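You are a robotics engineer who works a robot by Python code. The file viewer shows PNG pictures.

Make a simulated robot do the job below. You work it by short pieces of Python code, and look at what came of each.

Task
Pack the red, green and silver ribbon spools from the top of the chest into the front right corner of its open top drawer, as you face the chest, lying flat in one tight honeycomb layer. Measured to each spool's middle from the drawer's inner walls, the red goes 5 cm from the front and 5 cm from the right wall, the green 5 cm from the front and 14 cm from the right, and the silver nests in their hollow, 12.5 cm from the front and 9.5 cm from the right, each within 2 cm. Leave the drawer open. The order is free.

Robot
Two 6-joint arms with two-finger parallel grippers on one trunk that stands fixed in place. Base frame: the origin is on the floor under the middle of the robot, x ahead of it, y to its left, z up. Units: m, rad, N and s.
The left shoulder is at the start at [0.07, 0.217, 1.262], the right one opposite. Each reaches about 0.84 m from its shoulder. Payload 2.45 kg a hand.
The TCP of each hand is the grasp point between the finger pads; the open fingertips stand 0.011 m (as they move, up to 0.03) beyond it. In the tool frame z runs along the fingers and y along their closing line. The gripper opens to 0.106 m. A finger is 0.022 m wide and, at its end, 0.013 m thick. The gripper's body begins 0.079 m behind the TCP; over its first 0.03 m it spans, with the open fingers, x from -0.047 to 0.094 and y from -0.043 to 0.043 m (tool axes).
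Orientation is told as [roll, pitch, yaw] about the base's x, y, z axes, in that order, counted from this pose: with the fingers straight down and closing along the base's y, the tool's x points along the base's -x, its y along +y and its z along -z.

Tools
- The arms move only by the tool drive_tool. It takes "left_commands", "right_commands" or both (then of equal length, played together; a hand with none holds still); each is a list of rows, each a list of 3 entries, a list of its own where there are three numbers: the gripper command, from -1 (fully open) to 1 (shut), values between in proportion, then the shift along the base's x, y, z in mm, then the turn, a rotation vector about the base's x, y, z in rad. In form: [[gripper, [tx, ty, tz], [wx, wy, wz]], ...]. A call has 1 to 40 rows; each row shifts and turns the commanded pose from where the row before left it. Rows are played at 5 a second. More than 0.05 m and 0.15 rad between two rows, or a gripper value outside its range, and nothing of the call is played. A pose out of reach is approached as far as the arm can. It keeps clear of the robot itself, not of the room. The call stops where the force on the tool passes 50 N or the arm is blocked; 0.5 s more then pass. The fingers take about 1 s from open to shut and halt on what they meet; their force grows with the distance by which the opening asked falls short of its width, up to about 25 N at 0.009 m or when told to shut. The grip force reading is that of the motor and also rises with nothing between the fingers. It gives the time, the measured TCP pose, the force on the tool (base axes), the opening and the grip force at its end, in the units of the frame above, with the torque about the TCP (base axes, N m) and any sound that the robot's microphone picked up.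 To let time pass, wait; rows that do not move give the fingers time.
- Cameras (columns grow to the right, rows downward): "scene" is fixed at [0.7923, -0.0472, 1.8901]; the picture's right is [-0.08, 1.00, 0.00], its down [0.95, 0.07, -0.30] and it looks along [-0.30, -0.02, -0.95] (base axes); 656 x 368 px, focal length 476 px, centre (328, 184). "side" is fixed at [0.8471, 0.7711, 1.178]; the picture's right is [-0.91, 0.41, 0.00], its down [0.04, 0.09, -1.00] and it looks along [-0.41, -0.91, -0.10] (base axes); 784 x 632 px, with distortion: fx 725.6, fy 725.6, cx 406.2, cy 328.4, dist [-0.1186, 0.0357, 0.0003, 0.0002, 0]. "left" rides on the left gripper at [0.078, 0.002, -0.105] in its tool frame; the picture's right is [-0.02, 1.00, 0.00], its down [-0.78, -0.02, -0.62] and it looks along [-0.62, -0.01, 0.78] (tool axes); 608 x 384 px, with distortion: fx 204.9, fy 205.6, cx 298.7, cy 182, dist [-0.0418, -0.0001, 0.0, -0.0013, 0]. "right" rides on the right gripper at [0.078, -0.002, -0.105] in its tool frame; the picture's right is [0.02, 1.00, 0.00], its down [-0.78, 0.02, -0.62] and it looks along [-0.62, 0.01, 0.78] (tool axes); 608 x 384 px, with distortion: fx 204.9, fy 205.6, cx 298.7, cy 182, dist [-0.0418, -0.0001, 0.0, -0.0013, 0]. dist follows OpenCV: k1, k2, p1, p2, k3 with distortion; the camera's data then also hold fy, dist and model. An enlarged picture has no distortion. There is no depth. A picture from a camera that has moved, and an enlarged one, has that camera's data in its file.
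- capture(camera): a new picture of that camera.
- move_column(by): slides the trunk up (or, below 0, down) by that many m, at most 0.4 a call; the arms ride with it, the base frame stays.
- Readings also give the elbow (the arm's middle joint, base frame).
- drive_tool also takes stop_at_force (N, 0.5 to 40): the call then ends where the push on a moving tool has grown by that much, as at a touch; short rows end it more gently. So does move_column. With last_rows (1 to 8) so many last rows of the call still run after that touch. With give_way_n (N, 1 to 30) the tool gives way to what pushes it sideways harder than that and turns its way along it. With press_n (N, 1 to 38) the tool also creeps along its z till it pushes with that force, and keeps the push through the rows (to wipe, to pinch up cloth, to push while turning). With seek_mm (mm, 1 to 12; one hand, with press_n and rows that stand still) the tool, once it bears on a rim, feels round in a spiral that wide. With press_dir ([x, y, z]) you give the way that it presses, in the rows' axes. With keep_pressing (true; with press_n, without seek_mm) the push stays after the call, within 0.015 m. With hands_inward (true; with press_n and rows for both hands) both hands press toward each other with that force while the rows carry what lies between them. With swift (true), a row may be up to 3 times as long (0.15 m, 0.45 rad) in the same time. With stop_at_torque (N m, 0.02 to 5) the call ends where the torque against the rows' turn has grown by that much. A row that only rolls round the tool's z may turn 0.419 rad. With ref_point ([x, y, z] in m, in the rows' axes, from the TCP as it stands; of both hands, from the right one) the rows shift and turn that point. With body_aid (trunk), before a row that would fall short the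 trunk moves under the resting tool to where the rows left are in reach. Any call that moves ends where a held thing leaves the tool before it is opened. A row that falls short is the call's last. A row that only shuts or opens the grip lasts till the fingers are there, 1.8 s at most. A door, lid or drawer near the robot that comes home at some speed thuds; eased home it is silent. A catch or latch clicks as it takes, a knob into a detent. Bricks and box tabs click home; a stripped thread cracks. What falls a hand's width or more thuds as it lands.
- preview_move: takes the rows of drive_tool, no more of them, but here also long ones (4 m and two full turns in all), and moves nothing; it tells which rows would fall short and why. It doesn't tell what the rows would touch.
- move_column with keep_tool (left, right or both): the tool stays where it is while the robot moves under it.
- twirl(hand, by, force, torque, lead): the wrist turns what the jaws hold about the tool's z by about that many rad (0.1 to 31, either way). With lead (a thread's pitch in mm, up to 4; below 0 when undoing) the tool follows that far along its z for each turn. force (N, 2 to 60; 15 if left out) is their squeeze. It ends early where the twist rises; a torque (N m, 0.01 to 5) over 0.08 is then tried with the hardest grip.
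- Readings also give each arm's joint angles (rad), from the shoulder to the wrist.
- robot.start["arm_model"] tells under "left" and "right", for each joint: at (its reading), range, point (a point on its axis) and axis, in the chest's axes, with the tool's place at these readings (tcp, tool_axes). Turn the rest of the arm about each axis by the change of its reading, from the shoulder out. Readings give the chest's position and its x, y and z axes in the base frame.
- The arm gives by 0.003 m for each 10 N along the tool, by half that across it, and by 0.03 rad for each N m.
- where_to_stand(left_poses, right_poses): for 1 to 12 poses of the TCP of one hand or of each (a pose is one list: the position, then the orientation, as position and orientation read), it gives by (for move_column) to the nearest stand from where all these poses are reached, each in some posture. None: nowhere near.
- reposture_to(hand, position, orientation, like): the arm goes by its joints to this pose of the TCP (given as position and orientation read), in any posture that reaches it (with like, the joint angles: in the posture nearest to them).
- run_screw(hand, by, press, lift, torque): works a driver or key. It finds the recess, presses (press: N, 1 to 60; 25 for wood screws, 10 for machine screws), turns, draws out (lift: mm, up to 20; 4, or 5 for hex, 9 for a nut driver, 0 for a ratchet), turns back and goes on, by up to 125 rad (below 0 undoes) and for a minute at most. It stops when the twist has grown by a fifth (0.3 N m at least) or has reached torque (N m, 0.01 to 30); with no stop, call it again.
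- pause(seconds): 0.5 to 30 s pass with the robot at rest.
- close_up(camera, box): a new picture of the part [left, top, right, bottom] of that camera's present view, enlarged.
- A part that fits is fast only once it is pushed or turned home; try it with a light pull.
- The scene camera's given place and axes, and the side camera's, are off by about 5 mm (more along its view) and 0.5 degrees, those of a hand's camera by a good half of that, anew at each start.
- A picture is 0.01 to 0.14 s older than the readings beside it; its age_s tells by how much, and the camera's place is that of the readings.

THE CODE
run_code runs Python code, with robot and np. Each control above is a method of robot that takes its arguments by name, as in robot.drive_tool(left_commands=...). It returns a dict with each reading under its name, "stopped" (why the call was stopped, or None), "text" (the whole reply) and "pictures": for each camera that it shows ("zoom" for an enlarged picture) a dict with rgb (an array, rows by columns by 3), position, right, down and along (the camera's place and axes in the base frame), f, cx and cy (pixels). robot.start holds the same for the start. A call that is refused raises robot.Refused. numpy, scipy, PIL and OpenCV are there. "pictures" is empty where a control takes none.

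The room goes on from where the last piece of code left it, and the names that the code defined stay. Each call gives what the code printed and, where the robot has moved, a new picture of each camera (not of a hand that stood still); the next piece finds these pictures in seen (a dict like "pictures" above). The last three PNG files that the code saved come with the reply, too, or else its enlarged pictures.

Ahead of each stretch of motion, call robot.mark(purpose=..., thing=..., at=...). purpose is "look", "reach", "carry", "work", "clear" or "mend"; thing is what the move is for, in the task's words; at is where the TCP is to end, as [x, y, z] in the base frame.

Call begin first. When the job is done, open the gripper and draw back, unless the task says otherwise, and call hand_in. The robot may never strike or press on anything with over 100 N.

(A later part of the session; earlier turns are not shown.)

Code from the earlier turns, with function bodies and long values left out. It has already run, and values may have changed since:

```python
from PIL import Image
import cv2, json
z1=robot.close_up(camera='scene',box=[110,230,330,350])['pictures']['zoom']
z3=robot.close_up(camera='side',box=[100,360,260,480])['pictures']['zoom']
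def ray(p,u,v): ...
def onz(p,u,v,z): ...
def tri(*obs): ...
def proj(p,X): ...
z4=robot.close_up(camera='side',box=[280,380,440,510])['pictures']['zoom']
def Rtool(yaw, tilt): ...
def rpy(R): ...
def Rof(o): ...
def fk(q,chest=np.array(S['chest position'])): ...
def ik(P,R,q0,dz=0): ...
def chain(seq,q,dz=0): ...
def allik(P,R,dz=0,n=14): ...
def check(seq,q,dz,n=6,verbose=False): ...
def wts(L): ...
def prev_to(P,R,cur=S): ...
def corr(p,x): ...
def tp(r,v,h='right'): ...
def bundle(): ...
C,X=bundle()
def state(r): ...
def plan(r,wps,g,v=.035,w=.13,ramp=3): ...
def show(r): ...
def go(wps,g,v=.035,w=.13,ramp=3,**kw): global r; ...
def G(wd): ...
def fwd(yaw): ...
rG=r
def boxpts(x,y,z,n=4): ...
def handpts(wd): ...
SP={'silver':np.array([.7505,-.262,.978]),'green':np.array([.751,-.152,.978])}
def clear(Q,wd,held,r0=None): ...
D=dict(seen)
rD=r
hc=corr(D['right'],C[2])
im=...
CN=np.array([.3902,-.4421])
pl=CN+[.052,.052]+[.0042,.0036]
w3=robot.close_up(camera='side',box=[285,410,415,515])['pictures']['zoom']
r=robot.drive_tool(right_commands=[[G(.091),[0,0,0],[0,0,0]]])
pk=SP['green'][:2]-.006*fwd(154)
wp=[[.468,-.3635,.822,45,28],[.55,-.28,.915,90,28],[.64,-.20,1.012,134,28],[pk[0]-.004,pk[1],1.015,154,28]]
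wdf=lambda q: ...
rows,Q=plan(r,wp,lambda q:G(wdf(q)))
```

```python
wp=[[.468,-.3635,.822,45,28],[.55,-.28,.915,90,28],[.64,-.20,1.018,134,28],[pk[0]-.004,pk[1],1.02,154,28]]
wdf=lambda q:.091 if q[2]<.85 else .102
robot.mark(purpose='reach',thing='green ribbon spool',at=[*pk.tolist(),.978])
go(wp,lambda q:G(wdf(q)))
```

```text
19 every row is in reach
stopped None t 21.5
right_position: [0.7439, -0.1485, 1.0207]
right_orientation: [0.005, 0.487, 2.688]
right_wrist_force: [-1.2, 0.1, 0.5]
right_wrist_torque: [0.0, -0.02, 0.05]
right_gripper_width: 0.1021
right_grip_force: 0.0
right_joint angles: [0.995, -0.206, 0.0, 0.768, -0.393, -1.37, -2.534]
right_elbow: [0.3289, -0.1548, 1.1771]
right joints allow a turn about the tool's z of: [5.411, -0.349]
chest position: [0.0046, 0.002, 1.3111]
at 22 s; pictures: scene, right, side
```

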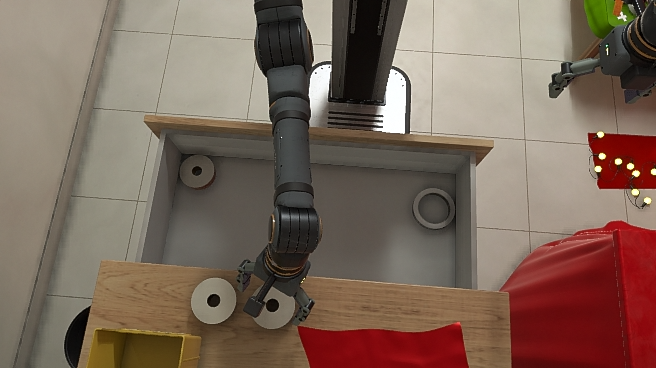

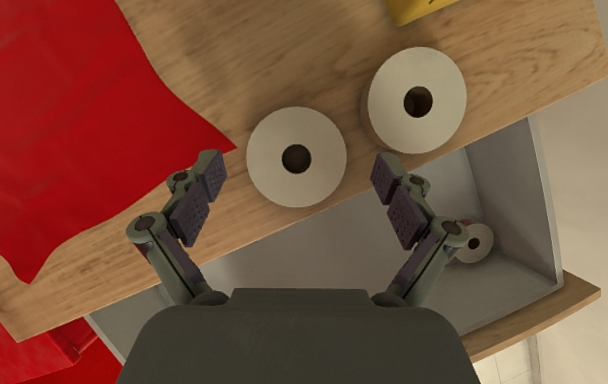

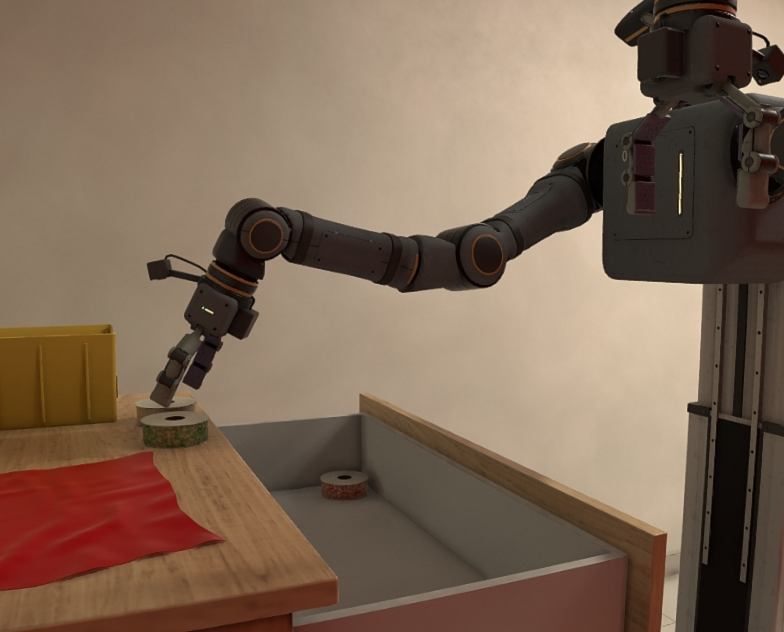

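```python
E=dict(seen);hc=corr(E['right'],C[2])
SP['green']=onz(hc,296.5,159,.9778);SP['silver']=onz(hc,418,102,.9778);print(SP)
print('cloth corner',tri((hc,237,148),(corr(z1,C[0]),558,290),(corr(z3,C[1]),266,465)))
print('cloth edge',onz(corr(z1,C[0]),600,298,.953),onz(corr(z1,C[0]),650,304,.953))
print('red',onz(corr(E['scene'],C[0]),197.5,170.5,.7965))
for yaw in (154,160,165):
    p=SP['green'][:2]-.006*fwd(yaw);R=Rtool(yaw,28)
    print(yaw,[np.r_[p,.979]+R@np.array([x,-.05,.02]) for x in (-.011,.011)])
    clear([np.array([*p,.979,yaw,28])],.098,False)
```

```text
{'silver': array([ 0.7496, -0.2612,  0.9778]), 'green': array([ 0.75  , -0.1509,  0.9778]), 'red': array([ 0.441 , -0.3894,  0.7965])}
cloth corner (array([ 0.7825, -0.1031,  0.9505]), [0.0003, 0.0003, 0.0])
cloth edge [ 0.7855 -0.0761  0.953 ] [ 0.7867 -0.0444  0.953 ]
red [ 0.4415 -0.388   0.7965]
154 [array([ 0.7662, -0.1032,  0.9562]), array([ 0.7837, -0.1117,  0.9665])]
[  0.745  -0.148   0.979 154.     28.   ] jm 0.21 [('green', 6), ('chest', 9), ('silver', 10)]
160 [array([ 0.7611, -0.1018,  0.9562]), array([ 0.7794, -0.1084,  0.9665])]
[  0.744  -0.149   0.979 160.     28.   ] jm 0.22 [('green', 6), ('silver', 6), ('chest', 9)]
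165 [array([ 0.7568, -0.101 ,  0.9562]), array([ 0.7756, -0.106 ,  0.9665])]
[  0.744  -0.149   0.979 165.     28.   ] jm 0.23 [('silver', 5), ('green', 6), ('chest', 9)]
at 22 s; pictures: none, as the robot has not moved
```

```python
pk=SP['green'][:2]-.0065*fwd(155)
go([[*pk,.9785,155,28]],G(.102),v=.02,ramp=2)
assert r['stopped'] is None and np.linalg.norm(r['right_wrist_force'])<4
r=robot.drive_tool(right_commands=[[G(.076),[0,0,0],[0,0,0]]]);show(r)
```

```text
4 every row is in reach
stopped None t 23.6
right_position: [0.7423, -0.1488, 0.9782]
right_orientation: [-0.003, 0.49, 2.703]
right_wrist_force: [0.3, -0.3, 0.3]
right_wrist_torque: [0.0, 0.02, 0.0]
right_gripper_width: 0.1021
right_grip_force: 0.0
right_joint angles: [0.96, -0.197, 0.0, 0.703, -0.389, -1.262, -2.522]
right_elbow: [0.3296, -0.1572, 1.1682]
right joints allow a turn about the tool's z of: [5.411, -0.349]
chest position: [0.0045, 0.002, 1.3111]
stopped None t 24.9
right_position: [0.7423, -0.1479, 0.9802]
right_orientation: [-0.003, 0.49, 2.701]
right_wrist_force: [-0.5, -0.9, 1.2]
right_mean force: [-0.16, 0.13, 0.52]
right_wrist_torque: [0.02, 0.0, 0.01]
right_gripper_width: 0.0836
right_grip_force: 17.5
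right_joint angles: [0.967, -0.197, 0.0, 0.691, -0.387, -1.257, -2.52]
right_elbow: [0.3275, -0.1573, 1.1744]
right joints allow a turn about the tool's z of: [5.411, -0.349]
chest position: [0.0044, 0.002, 1.3111]
at 25 s; pictures: scene, right, side
```

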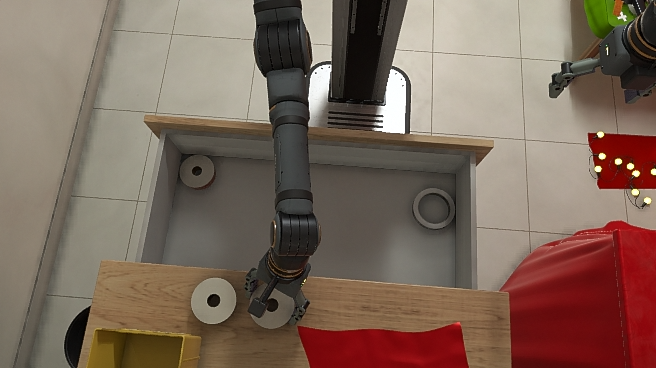

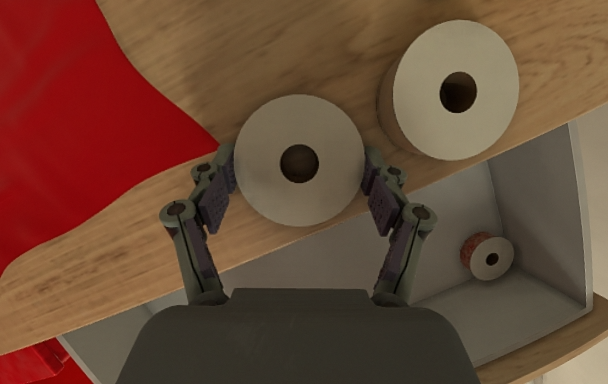

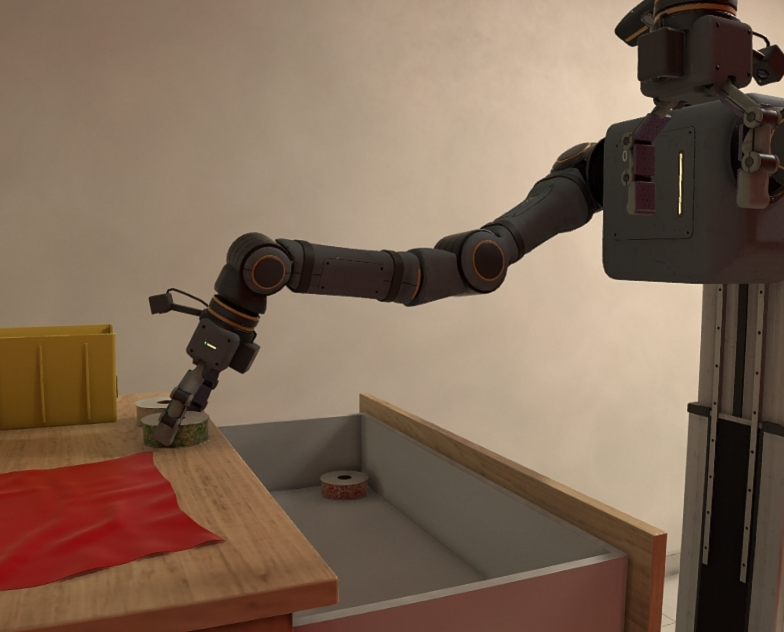

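```python
c=onz(corr(seen['right'],C[2]),299.5,163,.9778);off=Rof(r['right_orientation']).T@(c-r['right_position']);print(c,off)
SP.pop('green')
tg=np.r_[CN+[.051,.1415],.7965]
def tcp_for(tg,yaw): return tg-Rtool(yaw,28)@off
for yaw in (38,42,45,48,52):
    clear([np.r_[tcp_for(tg,yaw),yaw,28]],.091,False,rD)
pl=tcp_for(tg,45);print(pl)
wp=[[.735,-.147,1.005,155,28],[.63,-.19,1.003,134,28],[.545,-.24,.895,85,28],[pl[0]+.016,pl[1]+.018,.817,45,28]]
rows,Q=plan(r,wp,G(.076));clear(Q,.083,True)
```

```text
[ 0.7497 -0.1519  0.9778] [0.0063 0.0004 0.0061]
[ 0.448 -0.296  0.799 38.    28.   ] jm 0.15 [('red', 3), ('fwall', 7), ('floor', 8)]
[ 0.448 -0.295  0.799 42.    28.   ] jm 0.16 [('fwall', 4), ('red', 7), ('floor', 8)]
[ 0.447 -0.295  0.799 45.    28.   ] jm 0.17 [('fwall', 3), ('floor', 8), ('red', 10)]
[ 0.447 -0.295  0.799 48.    28.   ] jm 0.18 [('fwall', 1), ('floor', 8), ('red', 13)]
[ 0.447 -0.294  0.799 52.    28.   ] jm 0.19 [('fwall', 0), ('floor', 8), ('panel', 12)]
[ 0.4475 -0.295   0.7989]
[  0.741  -0.147   0.991 154.928  28.042] jm 0.2 [('chest', 12), ('silver', 15), ('bin', 96)]
[  0.729  -0.148   1.005 154.556  28.   ] jm 0.19 [('silver', 22), ('chest', 25), ('bin', 101)]
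[  0.697  -0.159   1.005 149.678  28.   ] jm 0.17 [('silver', 24), ('chest', 25), ('bin', 112)]
[  0.667  -0.172   1.004 143.565  28.   ] jm 0.15 [('chest', 25), ('silver', 30), ('bin', 127)]
[  0.638  -0.186   1.003 136.607  28.   ] jm 0.14 [('chest', 24), ('silver', 43), ('bin', 145)]
[  0.618  -0.196   1.    129.561  28.   ] jm 0.13 [('chest', 31), ('silver', 56), ('panel', 147)]
[  0.604  -0.205   0.99  122.514  28.   ] jm 0.13 [('chest', 37), ('silver', 66), ('panel', 143)]
[  0.591  -0.212   0.975 115.467  28.   ] jm 0.14 [('chest', 40), ('silver', 71), ('panel', 139)]
[  0.581  -0.219   0.957 108.42   28.   ] jm 0.15 [('chest', 49), ('silver', 75), ('panel', 132)]
[  0.571  -0.225   0.937 101.374  28.   ] jm 0.17 [('chest', 57), ('silver', 81), ('panel', 125)]
[ 0.561 -0.231  0.917 94.327 28.   ] jm 0.19 [('chest', 68), ('silver', 89), ('fwall', 113)]
[ 0.549 -0.238  0.9   87.28  28.   ] jm 0.21 [('chest', 78), ('silver', 100), ('fwall', 101)]
[ 0.536 -0.245  0.885 80.234 28.   ] jm 0.22 [('fwall', 86), ('floor', 88), ('chest', 88)]
[ 0.522 -0.251  0.871 73.187 28.   ] jm 0.19 [('fwall', 73), ('floor', 74), ('red', 83)]
[ 0.508 -0.258  0.857 66.14  28.   ] jm 0.17 [('floor', 60), ('fwall', 60), ('red', 65)]
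[ 0.494 -0.264  0.843 59.093 28.   ] jm 0.16 [('floor', 46), ('fwall', 46), ('red', 48)]
[ 0.479 -0.271  0.83  52.047 28.   ] jm 0.14 [('floor', 33), ('fwall', 33), ('red', 34)]
[ 0.469 -0.275  0.821 47.349 28.   ] jm 0.13 [('floor', 24), ('fwall', 24), ('red', 27)]
[ 0.463 -0.277  0.817 45.    28.   ] jm 0.13 [('floor', 19), ('fwall', 20), ('red', 24)]
at 25 s; pictures: none, as the robot has not moved
```

```python
pl=tcp_for(tg,41)
wp=[[.735,-.147,1.005,155,28],[.63,-.195,1.003,134,28],[.545,-.245,.895,85,28],[pl[0]+.014,pl[1]+.015,.814,41,28]]
robot.mark(purpose='carry',thing='green ribbon spool',at=pl.tolist())
go(wp,G(.076))
```

```text
19 right hand would fall short: row 6, 7, 8, 9, 10, 11, 12, 13, 14, 15, 16, 17, 18, 19 (row 6: the arm would meet the robot's body; short by 0.019 m and 0.105 rad; another posture of the arm reaches the last pose; with body_aid the robot looks for a place from which the rows are in reach)
Traceback (most recent call last):
  File "code24", line 5, in <module>
    go(wp,G(.076))
    ~~^^^^^^^^^^^^
  File "code13", line 30, in go
    assert 'every row' in t
           ^^^^^^^^^^^^^^^^
AssertionError
at 25 s; pictures: scene, side
```

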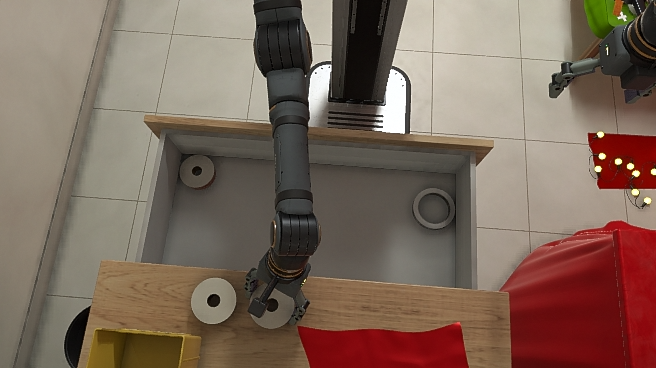

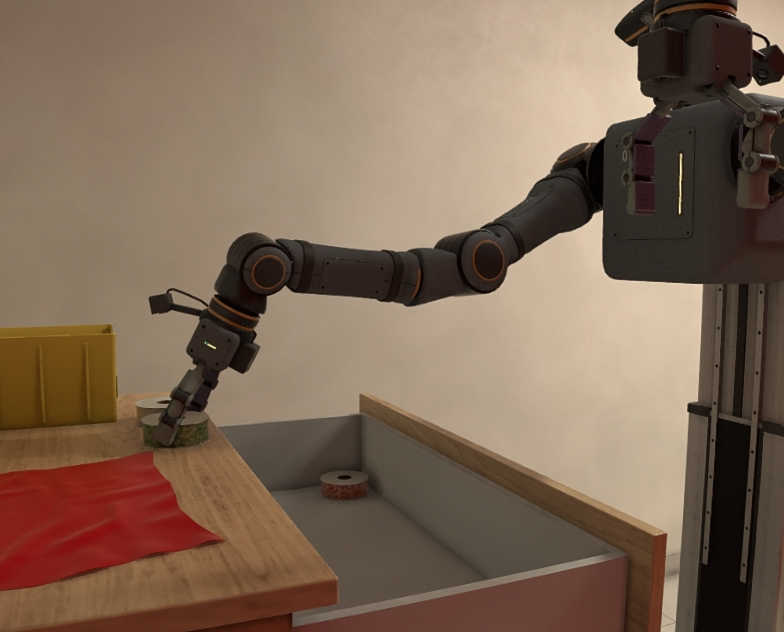

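```python
wp=[[.735,-.148,1.008,155,28],[.675,-.18,1.012,148,28],[.615,-.235,1.0,130,28],[.545,-.28,.895,85,28],[pl[0]+.014,pl[1]+.013,.814,41,28]]
rows,Q=plan(r,wp,G(.076));clear(Q,.083,True)
print(robot.preview_move(right_commands=rows)['text'])
```

```text
[  0.741  -0.148   0.991 154.918  28.044] jm 0.2 [('chest', 12), ('silver', 14), ('bin', 95)]
[  0.731  -0.149   1.009 154.832  28.   ] jm 0.19 [('silver', 23), ('chest', 29), ('bin', 99)]
[  0.701  -0.164   1.011 151.723  28.   ] jm 0.19 [('silver', 20), ('chest', 32), ('bin', 107)]
[  0.672  -0.182   1.012 147.518  28.   ] jm 0.19 [('silver', 20), ('chest', 32), ('bin', 117)]
[  0.647  -0.204   1.009 141.445  28.   ] jm 0.2 [('silver', 26), ('chest', 30), ('bin', 130)]
[  0.626  -0.226   1.004 134.293  28.   ] jm 0.22 [('chest', 29), ('silver', 39), ('panel', 143)]
[  0.609  -0.24    0.997 127.116  28.   ] jm 0.24 [('chest', 37), ('silver', 51), ('panel', 139)]
[  0.595  -0.25    0.984 119.94   28.   ] jm 0.25 [('chest', 40), ('silver', 56), ('panel', 135)]
[  0.584  -0.26    0.968 112.764  28.   ] jm 0.26 [('chest', 45), ('silver', 64), ('panel', 130)]
[  0.574  -0.268   0.948 105.587  28.   ] jm 0.26 [('chest', 54), ('silver', 73), ('panel', 124)]
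[ 0.565 -0.274  0.928 98.411 28.   ] jm 0.26 [('chest', 63), ('silver', 83), ('panel', 117)]
[ 0.555 -0.278  0.909 91.235 28.   ] jm 0.25 [('chest', 74), ('silver', 94), ('fwall', 107)]
[ 0.543 -0.28   0.893 84.058 28.   ] jm 0.23 [('chest', 82), ('red', 91), ('fwall', 94)]
[ 0.531 -0.281  0.879 76.882 28.   ] jm 0.21 [('red', 74), ('floor', 81), ('fwall', 81)]
[ 0.518 -0.281  0.865 69.705 28.   ] jm 0.19 [('red', 58), ('floor', 67), ('fwall', 69)]
[ 0.504 -0.282  0.851 62.529 28.   ] jm 0.17 [('red', 43), ('floor', 54), ('fwall', 56)]
[ 0.491 -0.282  0.838 55.353 28.   ] jm 0.15 [('red', 30), ('floor', 41), ('fwall', 44)]
[ 0.476 -0.282  0.826 48.176 28.   ] jm 0.14 [('red', 22), ('floor', 28), ('fwall', 32)]
[ 0.467 -0.282  0.818 43.392 28.   ] jm 0.13 [('red', 20), ('floor', 20), ('fwall', 24)]
[ 0.462 -0.282  0.814 41.    28.   ] jm 0.13 [('floor', 16), ('red', 19), ('fwall', 20)]
every row is in reach
at 25 s; pictures: scene, side
```

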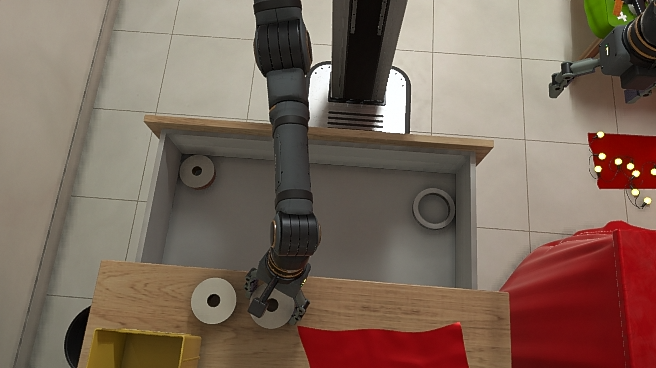

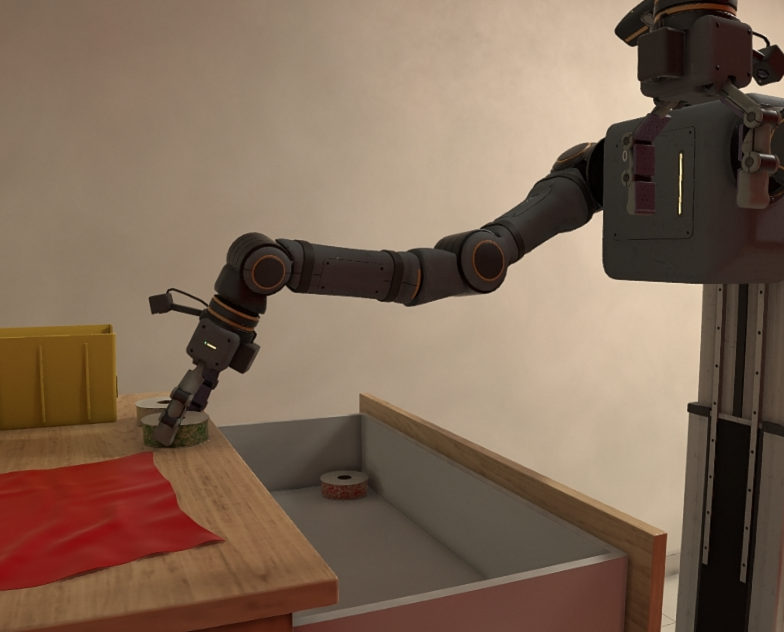

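```python
robot.mark(purpose='carry',thing='green ribbon spool',at=pl.tolist())
go(wp,G(.076))
```

```text
20 every row is in reach
stopped None t 30.2
right_position: [0.4616, -0.2827, 0.8121]
right_orientation: [-0.006, 0.491, 0.717]
right_wrist_force: [-0.4, 0.1, -0.4]
right_wrist_torque: [0.03, 0.04, 0.02]
right_gripper_width: 0.0836
right_grip_force: 17.6
right_joint angles: [0.407, -0.002, 0.0, 1.114, -0.335, -1.88, -0.761]
right_elbow: [0.214, -0.2177, 1.0496]
right joints allow a turn about the tool's z of: [3.665, -2.094]
chest position: [0.0023, 0.0009, 1.3128]
at 30 s; pictures: scene, right, side
```

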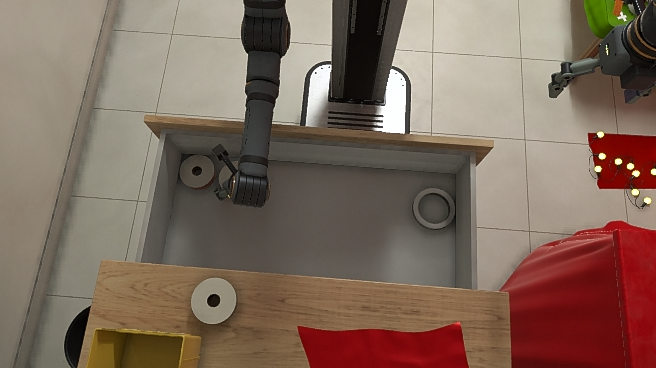

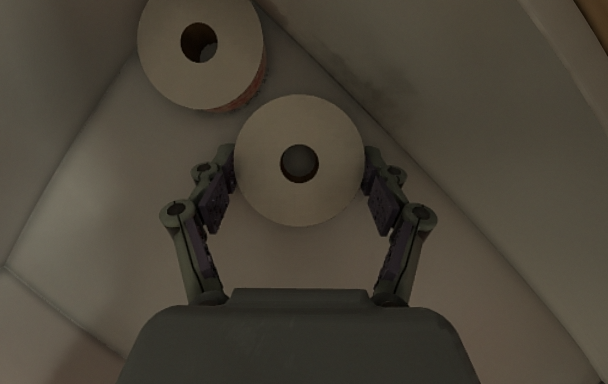

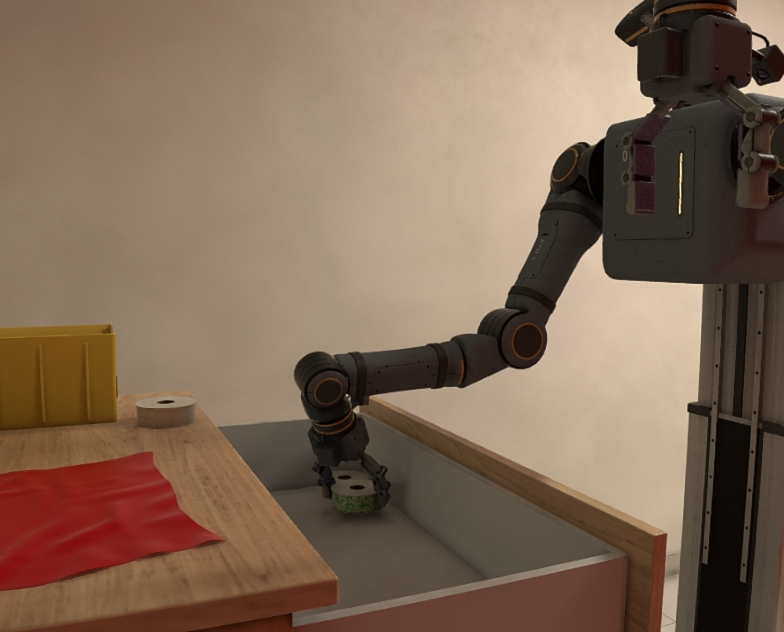

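```python
hc=corr(seen['right'],C[2]);rd=onz(hc,199,42.5,.7965);print('red',rd,'wall',onz(hc,450,200,.769))
assert np.linalg.norm(rd-SP['red'])<.004
tg=np.r_[CN[0]+.051,rd[1]+.0885,.7965];pl=tcp_for(tg,41);print(tg,pl)
go([[pl[0]+.001,pl[1]+.001,.804,41,28],[pl[0],pl[1],.7972,41,28]],G(.076),v=.008,ramp=2,stop_at_force=3)
w3=robot.close_up(camera='side',box=[295,420,425,525])['pictures']['zoom']
Image.fromarray(np.clip(w3['rgb']*1.8,0,255).astype(np.uint8)).save('b.png')
```

```text
red [ 0.4412 -0.3898  0.7965] wall [ 0.3908 -0.1636  0.769 ]
[ 0.4412 -0.3013  0.7965] [ 0.4479 -0.2961  0.7989]
5 every row is in reach
stopped stopped in row 5 (right hand): the force on the tool changed by as much as was asked; the commanded pose now lies on the row's line, as far along as the tool got t 32.2
right_position: [0.4478, -0.2968, 0.7982]
right_orientation: [0.006, 0.487, 0.72]
right_wrist_force: [0.2, 0.1, 0.8]
right_wrist_torque: [-0.04, 0.0, 0.04]
right_gripper_width: 0.0836
right_grip_force: 17.2
right_joint angles: [0.361, 0.03, 0.0, 1.136, -0.302, -1.857, -0.768]
right_elbow: [0.2029, -0.2236, 1.0443]
right joints allow a turn about the tool's z of: [3.665, -2.094]
chest position: [0.0023, 0.0007, 1.3128]
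stopped in row 5 (right hand): the force on the tool changed by as much as was asked; the commanded pose now lies on the row's line, as far along as the tool got
at 32 s; pictures: scene, right, side, b.png
```

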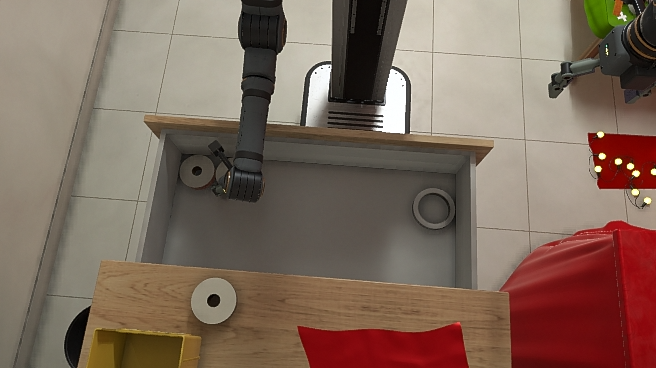

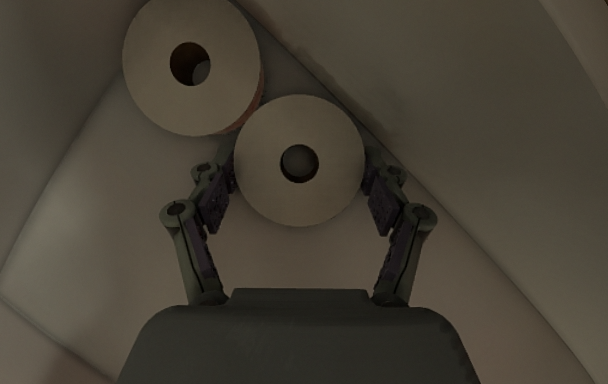

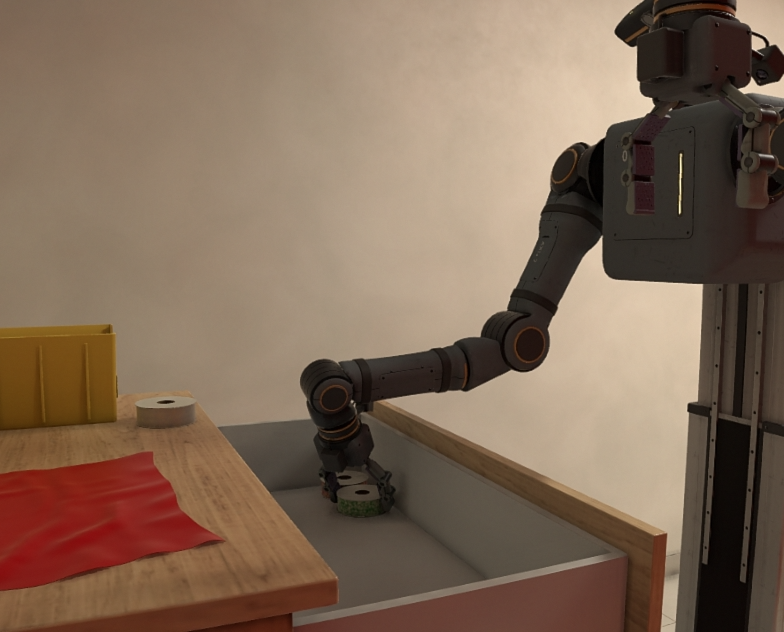

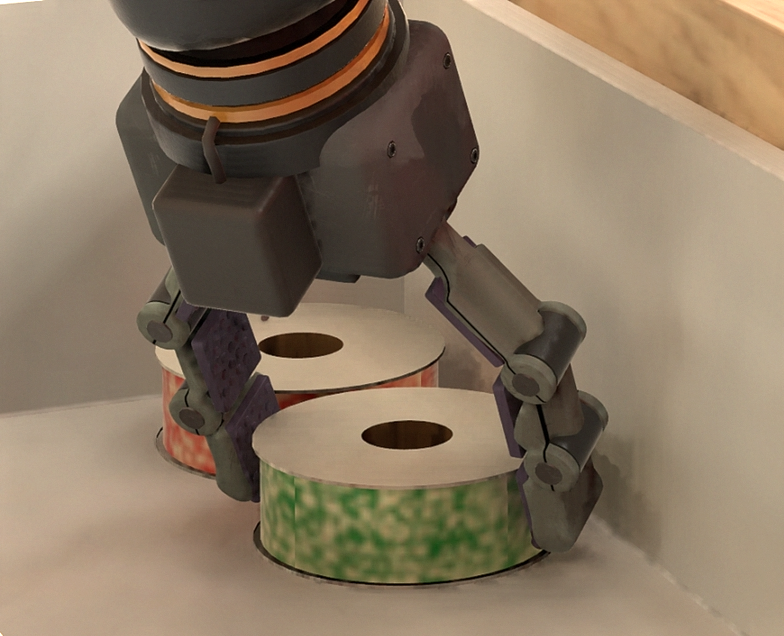

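```python
hc=corr(seen['right'],C[2]);SP['red']=onz(hc,190,64,.7962);SP['green']=onz(hc,299.5,163,.7962);print(SP)
robot.mark(purpose='clear',thing='green ribbon spool',at=[.472,-.276,.82])
r=robot.drive_tool(right_commands=[[G(.0915),[0,0,0],[0,0,0]]]);show(r)
ts=np.array([CN[0]+.1265,(SP['red'][1]+SP['green'][1])/2])
for tl in (25,28):
  for yaw in (160,164,168,172):
    clear([np.r_[ts-.002*fwd(yaw),.798,yaw,tl]],.091,False,{'right_joint angles':[0,.34,0,1.48,.27,-1.06,-2.9]})
pk=SP['silver'][:2]-.003*fwd(158)
wp=[[.472,-.276,.82,41,28],[.555,-.275,.915,92,27],[.64,-.265,1.018,138,26],[pk[0]-.004,pk[1],1.02,158,25]]
wdf=lambda q:.0915 if q[2]<.85 else .102
rows,Q=plan(r,wp,lambda q:G(wdf(q)));print();clear(list(Q)+[np.r_[pk,.979,158,25]],wdf,False)
print(robot.preview_move(right_commands=rows)['text'])
```

```text
{'silver': array([ 0.7496, -0.2612,  0.9778]), 'red': array([ 0.4423, -0.3894,  0.7962]), 'green': array([ 0.4424, -0.3007,  0.7962])}
stopped None t 33.1
right_position: [0.4477, -0.2967, 0.7985]
right_orientation: [0.003, 0.487, 0.711]
right_wrist_force: [-0.1, -0.2, 0.1]
right_mean force: [-0.1, -0.44, -0.04]
right_wrist_torque: [-0.04, 0.02, 0.0]
right_gripper_width: 0.0919
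right_grip_force: 0.1
right_joint angles: [0.365, 0.031, 0.0, 1.131, -0.298, -1.859, -0.759]
right_elbow: [0.2028, -0.2264, 1.0446]
right joints allow a turn about the tool's z of: [3.665, -2.094]
chest position: [0.0022, 0.0009, 1.3128]
[  0.515  -0.344   0.798 160.     25.   ] jm 0.23 [('red', 1), ('floor', 7), ('fwall', 23)]
[  0.515  -0.345   0.798 164.     25.   ] jm 0.15 [('red', 2), ('floor', 7), ('fwall', 22)]
[  0.515  -0.345   0.798 168.     25.   ] jm 0.08 [('red', 5), ('floor', 7), ('fwall', 22)]
[  0.515  -0.345   0.798 172.     25.   ] jm -0.0 [('floor', 7), ('red', 9), ('fwall', 22)]
[  0.515  -0.344   0.798 160.     28.   ] jm 0.25 [('red', 1), ('floor', 7), ('fwall', 18)]
[  0.515  -0.345   0.798 164.     28.   ] jm 0.17 [('red', 1), ('floor', 7), ('fwall', 17)]
[  0.515  -0.345   0.798 168.     28.   ] jm 0.09 [('red', 5), ('floor', 7), ('fwall', 17)]
[  0.515  -0.345   0.798 172.     28.   ] jm 0.01 [('floor', 7), ('red', 9), ('fwall', 17)]

[ 0.455 -0.29   0.804 40.761 27.938] jm 0.15 [('green', 2), ('fwall', 12), ('floor', 14)]
[ 0.469 -0.277  0.817 40.933 27.996] jm 0.13 [('green', 10), ('fwall', 26), ('floor', 26)]
[ 0.492 -0.276  0.841 44.801 27.933] jm 0.12 [('green', 29), ('fwall', 47), ('floor', 50)]
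[ 0.506 -0.275  0.856 52.068 27.795] jm 0.12 [('green', 48), ('fwall', 55), ('panel', 68)]
[ 0.516 -0.275  0.867 59.335 27.653] jm 0.14 [('green', 58), ('fwall', 62), ('panel', 75)]
[ 0.524 -0.275  0.877 66.602 27.51 ] jm 0.15 [('green', 66), ('fwall', 68), ('panel', 81)]
[ 0.532 -0.275  0.887 73.869 27.366] jm 0.18 [('green', 74), ('fwall', 75), ('chest', 80)]
[ 0.54  -0.275  0.897 81.136 27.221] jm 0.2 [('chest', 75), ('fwall', 84), ('green', 84)]
[ 0.549 -0.275  0.908 88.403 27.074] jm 0.23 [('chest', 69), ('silver', 89), ('fwall', 94)]
[ 0.561 -0.275  0.923 95.67  26.926] jm 0.25 [('chest', 58), ('silver', 78), ('fwall', 108)]
[  0.572  -0.274   0.942 102.937  26.789] jm 0.25 [('chest', 48), ('silver', 67), ('fwall', 123)]
[  0.583  -0.272   0.963 110.204  26.655] jm 0.25 [('chest', 39), ('silver', 58), ('panel', 131)]
[  0.595  -0.27    0.983 117.471  26.515] jm 0.25 [('chest', 38), ('silver', 48), ('panel', 136)]
[  0.608  -0.268   1.001 124.738  26.36 ] jm 0.26 [('silver', 42), ('chest', 44), ('panel', 141)]
[  0.624  -0.267   1.014 132.004  26.178] jm 0.28 [('silver', 41), ('chest', 49), ('bin', 135)]
[  0.644  -0.265   1.018 139.269  25.957] jm 0.32 [('silver', 38), ('chest', 50), ('bin', 123)]
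[  0.675  -0.263   1.019 146.448  25.65 ] jm 0.39 [('silver', 32), ('chest', 51), ('bin', 103)]
[  0.709  -0.261   1.02  152.525  25.324] jm 0.31 [('silver', 26), ('chest', 52), ('bin', 76)]
[  0.731  -0.261   1.02  156.202  25.108] jm 0.26 [('silver', 26), ('chest', 52), ('bin', 63)]
[  0.743  -0.26    1.02  158.     25.   ] jm 0.23 [('silver', 26), ('chest', 52), ('bin', 58)]
[  0.747  -0.26    0.979 158.     25.   ] jm 0.25 [('silver', 8), ('chest', 11), ('bin', 20)]
every row is in reach
at 33 s; pictures: scene, right, side
```

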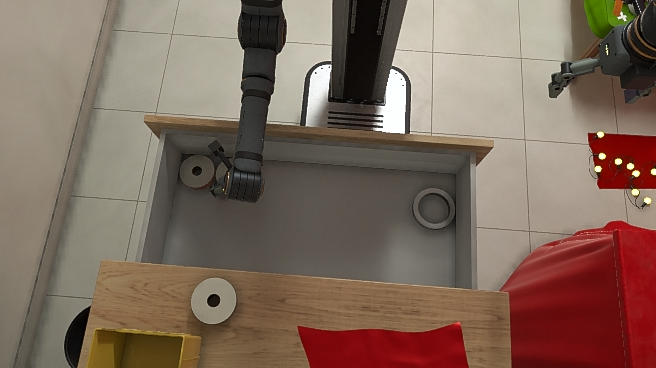

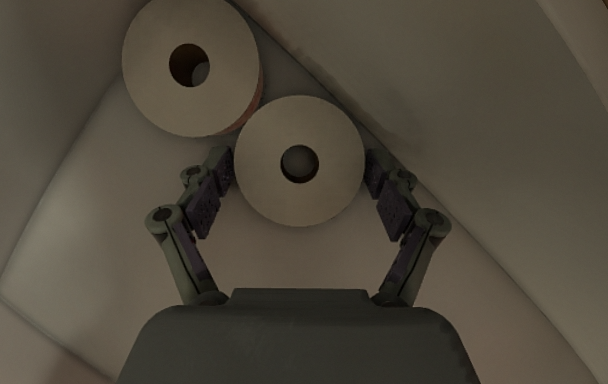

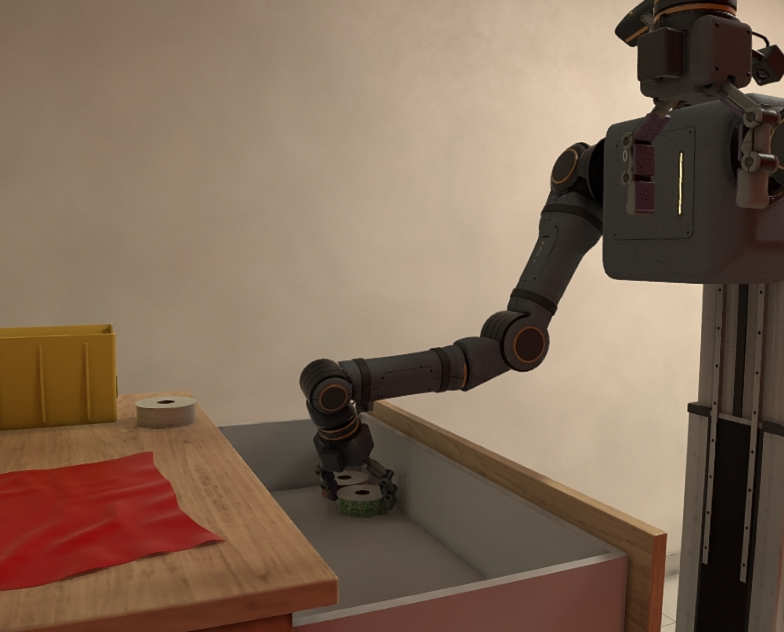

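```python
pk=SP['silver'][:2]-.001*fwd(160)
wp=[[.472,-.276,.82,41,28],[.555,-.275,.915,92,27],[.64,-.265,1.018,138,26],[pk[0]-.006,pk[1],1.015,160,26]]
robot.mark(purpose='reach',thing='silver ribbon spool',at=[*pk.tolist(),.979])
go(wp,lambda q:G(wdf(q)))
```

```text
20 every row is in reach
stopped None t 38.3
right_position: [0.7438, -0.2609, 1.0141]
right_orientation: [0.005, 0.453, 2.797]
right_wrist_force: [-0.3, -0.1, 0.6]
right_wrist_torque: [0.01, -0.02, -0.01]
right_gripper_width: 0.1017
right_grip_force: 0.0
right_joint angles: [0.958, 0.021, 0.0, 0.85, -0.138, -1.377, -2.812]
right_elbow: [0.3274, -0.2239, 1.1647]
right joints allow a turn about the tool's z of: [5.76, -0.175]
chest position: [0.0046, 0.0015, 1.3123]
at 38 s; pictures: scene, right, side
```

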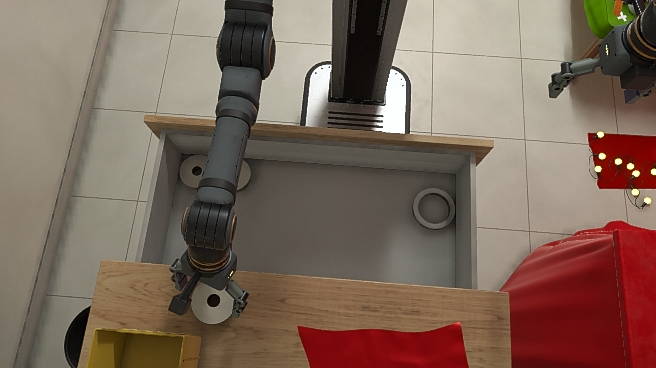

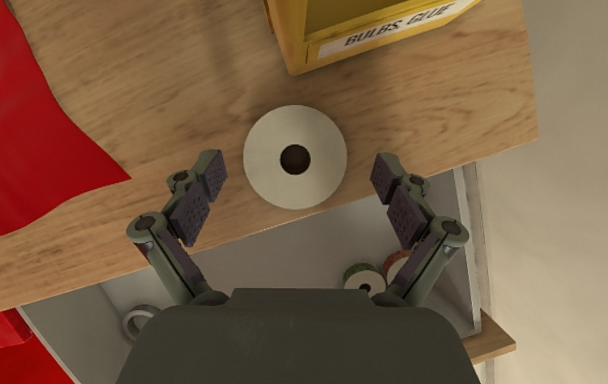

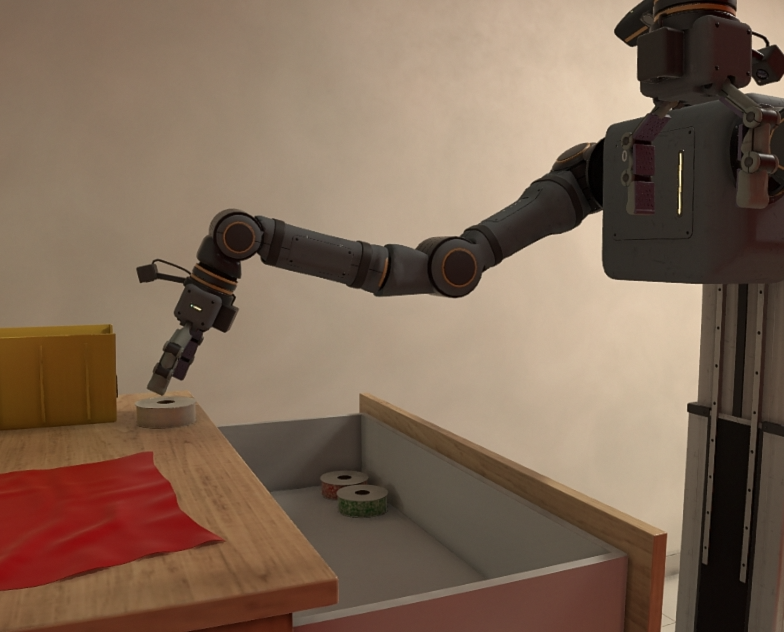

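```python
c=onz(corr(seen['right'],C[2]),295,159.5,.9778);print(c)
assert np.linalg.norm(c-SP['silver'])<.004
pk=(c[:2]+SP['silver'][:2])/2-.0005*fwd(160)
go([[*pk,.978,160,26]],G(.102),v=.02,ramp=2)
assert r['stopped'] is None and np.linalg.norm(r['right_wrist_force'])<4
r=robot.drive_tool(right_commands=[[G(.076),[0,0,0],[0,0,0]]]);show(r)
```

```text
[ 0.7507 -0.2614  0.9778]
3 every row is in reach
stopped None t 39.3
right_position: [0.7496, -0.2621, 0.9774]
right_orientation: [-0.004, 0.455, 2.792]
right_wrist_force: [-0.2, -0.2, -0.2]
right_wrist_torque: [-0.03, -0.02, -0.02]
right_gripper_width: 0.1017
right_grip_force: 0.0
right_joint angles: [0.97, 0.024, 0.0, 0.714, -0.133, -1.25, -2.794]
right_elbow: [0.3333, -0.2245, 1.1706]
right joints allow a turn about the tool's z of: [5.76, -0.175]
chest position: [0.0046, 0.0014, 1.3123]
stopped None t 40.4
right_position: [0.7491, -0.2601, 0.9777]
right_orientation: [-0.002, 0.455, 2.792]
right_wrist_force: [0.4, -0.2, 0.5]
right_mean force: [0.05, 0.02, 0.22]
right_wrist_torque: [-0.03, 0.01, -0.02]
right_gripper_width: 0.082
right_grip_force: 14.8
right_joint angles: [0.97, 0.023, 0.0, 0.714, -0.134, -1.25, -2.793]
right_elbow: [0.331, -0.2221, 1.1648]
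right joints allow a turn about the tool's z of: [5.76, -0.175]
chest position: [0.0045, 0.0015, 1.3123]
at 40 s; pictures: scene, right, side
```

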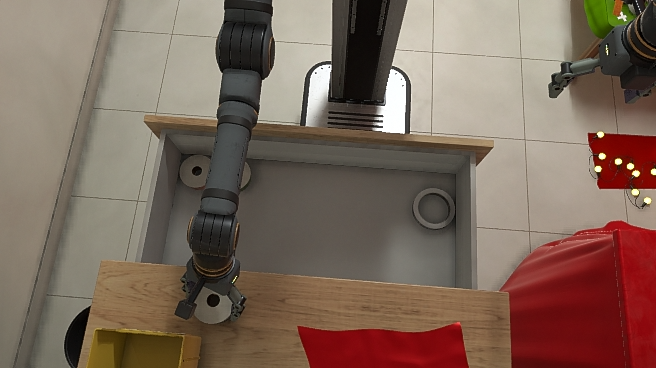

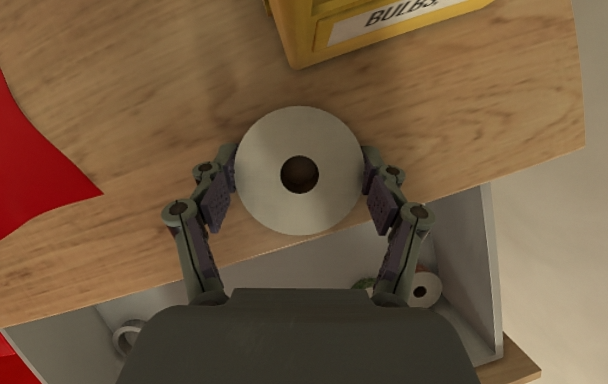

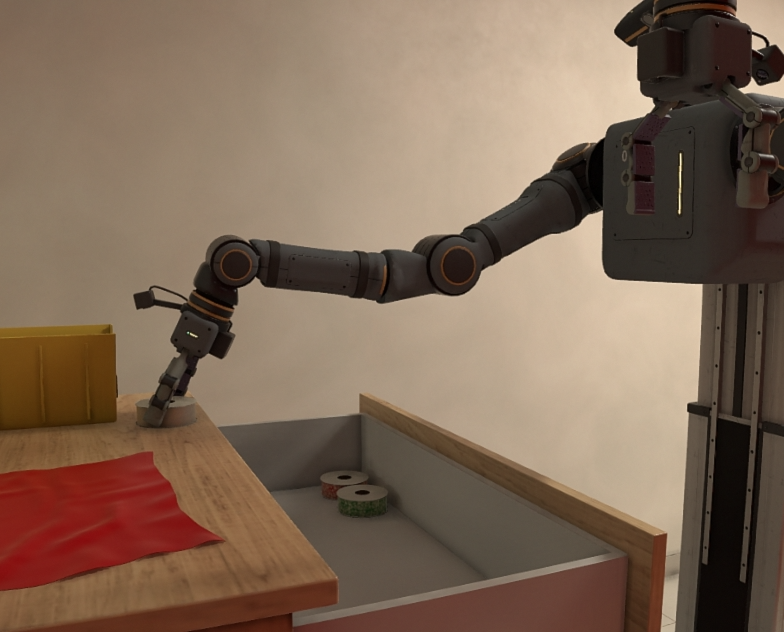

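```python
c=onz(corr(seen['right'],C[2]),299.8,174,.9778);off=Rof(r['right_orientation']).T@(c-r['right_position']);print(c,off)
SP.pop('silver')
pl=np.r_[ts,.7962]-Rtool(167,26)@off;print(pl)
wp=[[.74,-.262,1.003,160,26],[.62,-.305,.998,161,26],[.562,-.335,.90,164,26],[pl[0]+.018,pl[1],.812,167,26]]
rows,Q=plan(r,wp+[[*pl,167,26]],G(.076));clear(Q,.083,True)
print(robot.preview_move(right_commands=rows)['text'])
```

```text
[ 0.7491 -0.262   0.9778] [0.0007 0.0018 0.0002]
[ 0.5164 -0.3432  0.7961]
[  0.747  -0.26    0.988 159.974  26.04 ] jm 0.21 [('chest', 9), ('bin', 17), ('rwall', 152)]
[  0.735  -0.263   1.003 160.021  26.   ] jm 0.19 [('chest', 23), ('bin', 29), ('rwall', 155)]
[  0.704  -0.273   1.002 160.194  26.   ] jm 0.17 [('chest', 23), ('bin', 60), ('rwall', 146)]
[  0.673  -0.284   1.001 160.412  26.   ] jm 0.15 [('chest', 22), ('bin', 90), ('rwall', 136)]
[  0.642  -0.296   1.    160.694  26.   ] jm 0.15 [('chest', 20), ('bin', 121), ('rwall', 126)]
[  0.612  -0.309   0.995 161.173  26.   ] jm 0.16 [('chest', 31), ('rwall', 114), ('panel', 139)]
[  0.593  -0.319   0.972 161.946  26.   ] jm 0.16 [('chest', 47), ('rwall', 90), ('panel', 135)]
[  0.579  -0.327   0.943 162.749  26.   ] jm 0.17 [('chest', 60), ('rwall', 68), ('panel', 127)]
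[  0.567  -0.333   0.913 163.598  26.   ] jm 0.16 [('rwall', 52), ('chest', 72), ('green', 102)]
[  0.556  -0.337   0.883 164.653  26.   ] jm 0.15 [('rwall', 46), ('green', 71), ('red', 73)]
[  0.548  -0.341   0.851 165.979  26.   ] jm 0.12 [('rwall', 42), ('green', 43), ('red', 45)]
[  0.539  -0.343   0.82  166.936  26.   ] jm 0.09 [('floor', 22), ('green', 26), ('red', 26)]
[  0.525  -0.343   0.803 167.     26.   ] jm 0.09 [('floor', 5), ('green', 14), ('red', 14)]
[  0.516  -0.343   0.796 167.     26.   ] jm 0.1 [('floor', 0), ('green', 6), ('red', 6)]
every row is in reach
at 40 s; pictures: scene, side
```

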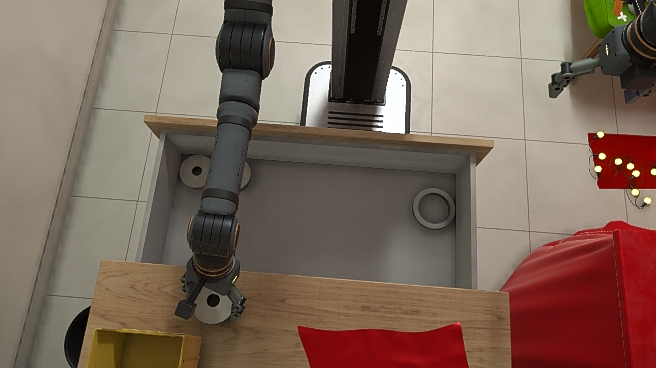

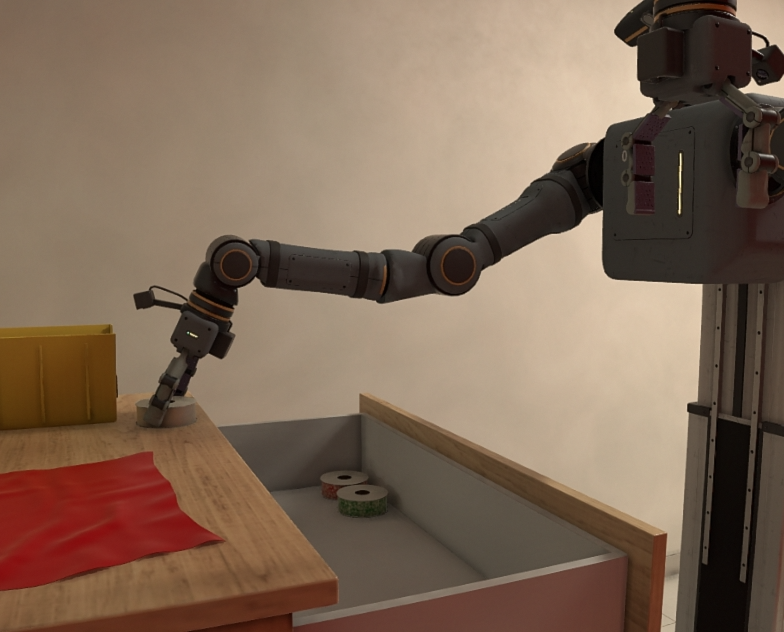

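```python
off[1]=.0004
pl=np.r_[ts,.7962]-Rtool(167,26)@off
wp=[[.74,-.262,1.005,160,26],[.62,-.305,1.0,161,26],[.562,-.335,.90,164,26],[pl[0]+.018,pl[1],.812,167,26]]
robot.mark(purpose='carry',thing='silver ribbon spool',at=pl.tolist())
go(wp,G(.076),v=.03)
```

```text
15 every row is in reach
stopped None t 44.6
right_position: [0.5344, -0.3454, 0.8139]
right_orientation: [0.002, 0.45, 2.915]
right_wrist_force: [1.2, -0.7, -0.8]
right_wrist_torque: [-0.01, 0.05, 0.01]
right_gripper_width: 0.082
right_grip_force: 14.5
right_joint angles: [0.063, 0.319, 0.0, 1.525, 0.216, -1.148, -2.908]
right_elbow: [0.1183, -0.3101, 1.0332]
right joints allow a turn about the tool's z of: [5.934, 0.0]
chest position: [0.0023, 0.0004, 1.3126]
at 45 s; pictures: scene, right, side
```

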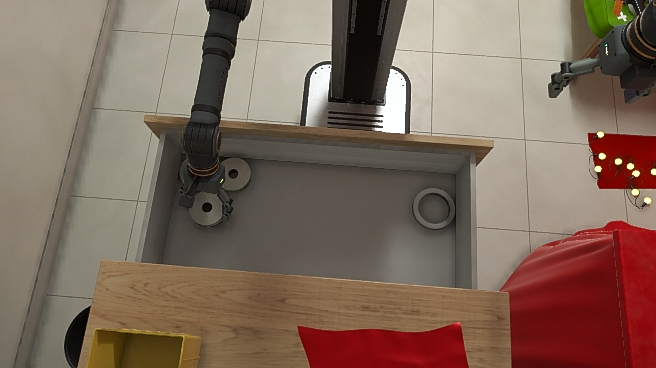

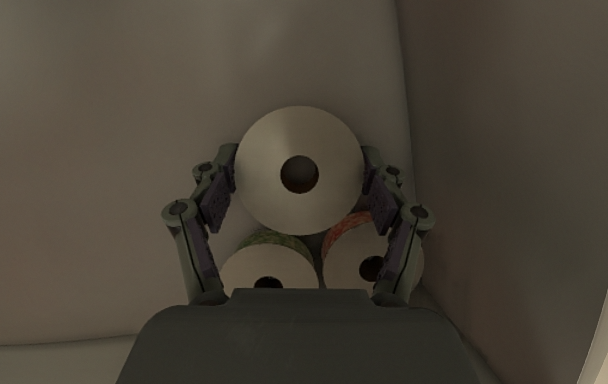

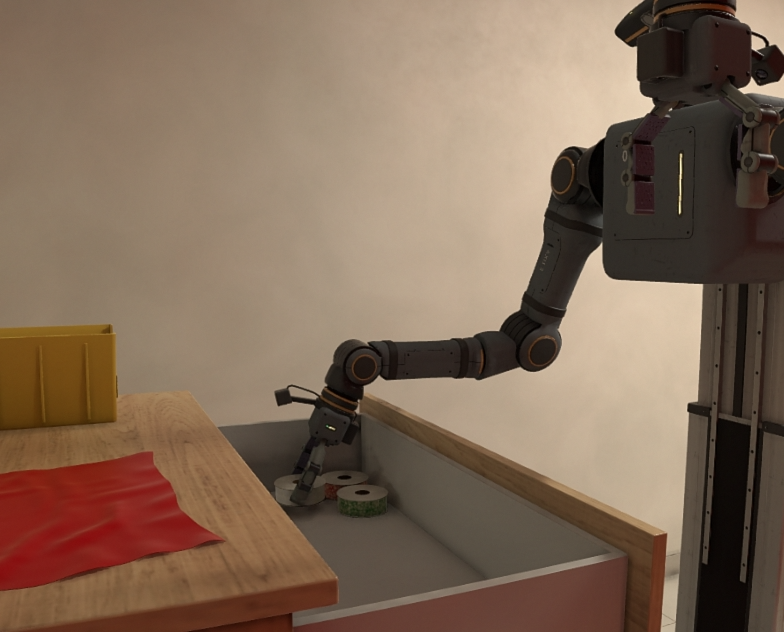

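```python
hc=corr(seen['right'],C[2]);rd=onz(hc,374,269,.7962);gr=onz(hc,268.5,289,.7962);sv=onz(hc,299.8,174,r['right_position'][2]);print(rd,gr,sv,onz(corr(seen['scene'],C[0]),233.5,174,.7962))
mid=(rd+gr)/2;assert np.linalg.norm(mid-(SP['red']+SP['green'])/2)<.004
ts=np.array([max(mid[0],.4418)+.075,mid[1]])
pl=np.r_[ts+np.array(r['right_position'][:2])-sv[:2],.796];print(ts,pl)
go([[pl[0]+.0015,pl[1],.802,167,26],[pl[0],pl[1],.7945,167,26]],G(.076),v=.008,ramp=2,stop_at_force=3)
w3=robot.close_up(camera='side',box=[265,420,395,525])['pictures']['zoom']
Image.fromarray(np.clip(w3['rgb']*1.8,0,255).astype(np.uint8)).save('b.png')
```

```text
[ 0.4423 -0.3898  0.7962] [ 0.443  -0.3011  0.7962] [ 0.5353 -0.3472  0.8139] [ 0.4436 -0.2999  0.7962]
[ 0.5176 -0.3455] [ 0.5167 -0.3437  0.796 ]
5 every row is in reach
stopped stopped in row 5 (right hand): the force on the tool changed by as much as was asked; the commanded pose now lies on the row's line, as far along as the tool got t 46.6
right_position: [0.5172, -0.3452, 0.7976]
right_orientation: [0.0, 0.458, 2.915]
right_wrist_force: [0.0, 0.4, 0.3]
right_wrist_torque: [0.01, -0.05, -0.01]
right_gripper_width: 0.082
right_grip_force: 14.0
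right_joint angles: [0.002, 0.319, 0.0, 1.541, 0.213, -1.096, -2.896]
right_elbow: [0.1, -0.3072, 1.0289]
right joints allow a turn about the tool's z of: [5.76, 0.0]
chest position: [0.0022, 0.0004, 1.3126]
stopped in row 5 (right hand): the force on the tool changed by as much as was asked; the commanded pose now lies on the row's line, as far along as the tool got
at 47 s; pictures: scene, right, side, b.png
```

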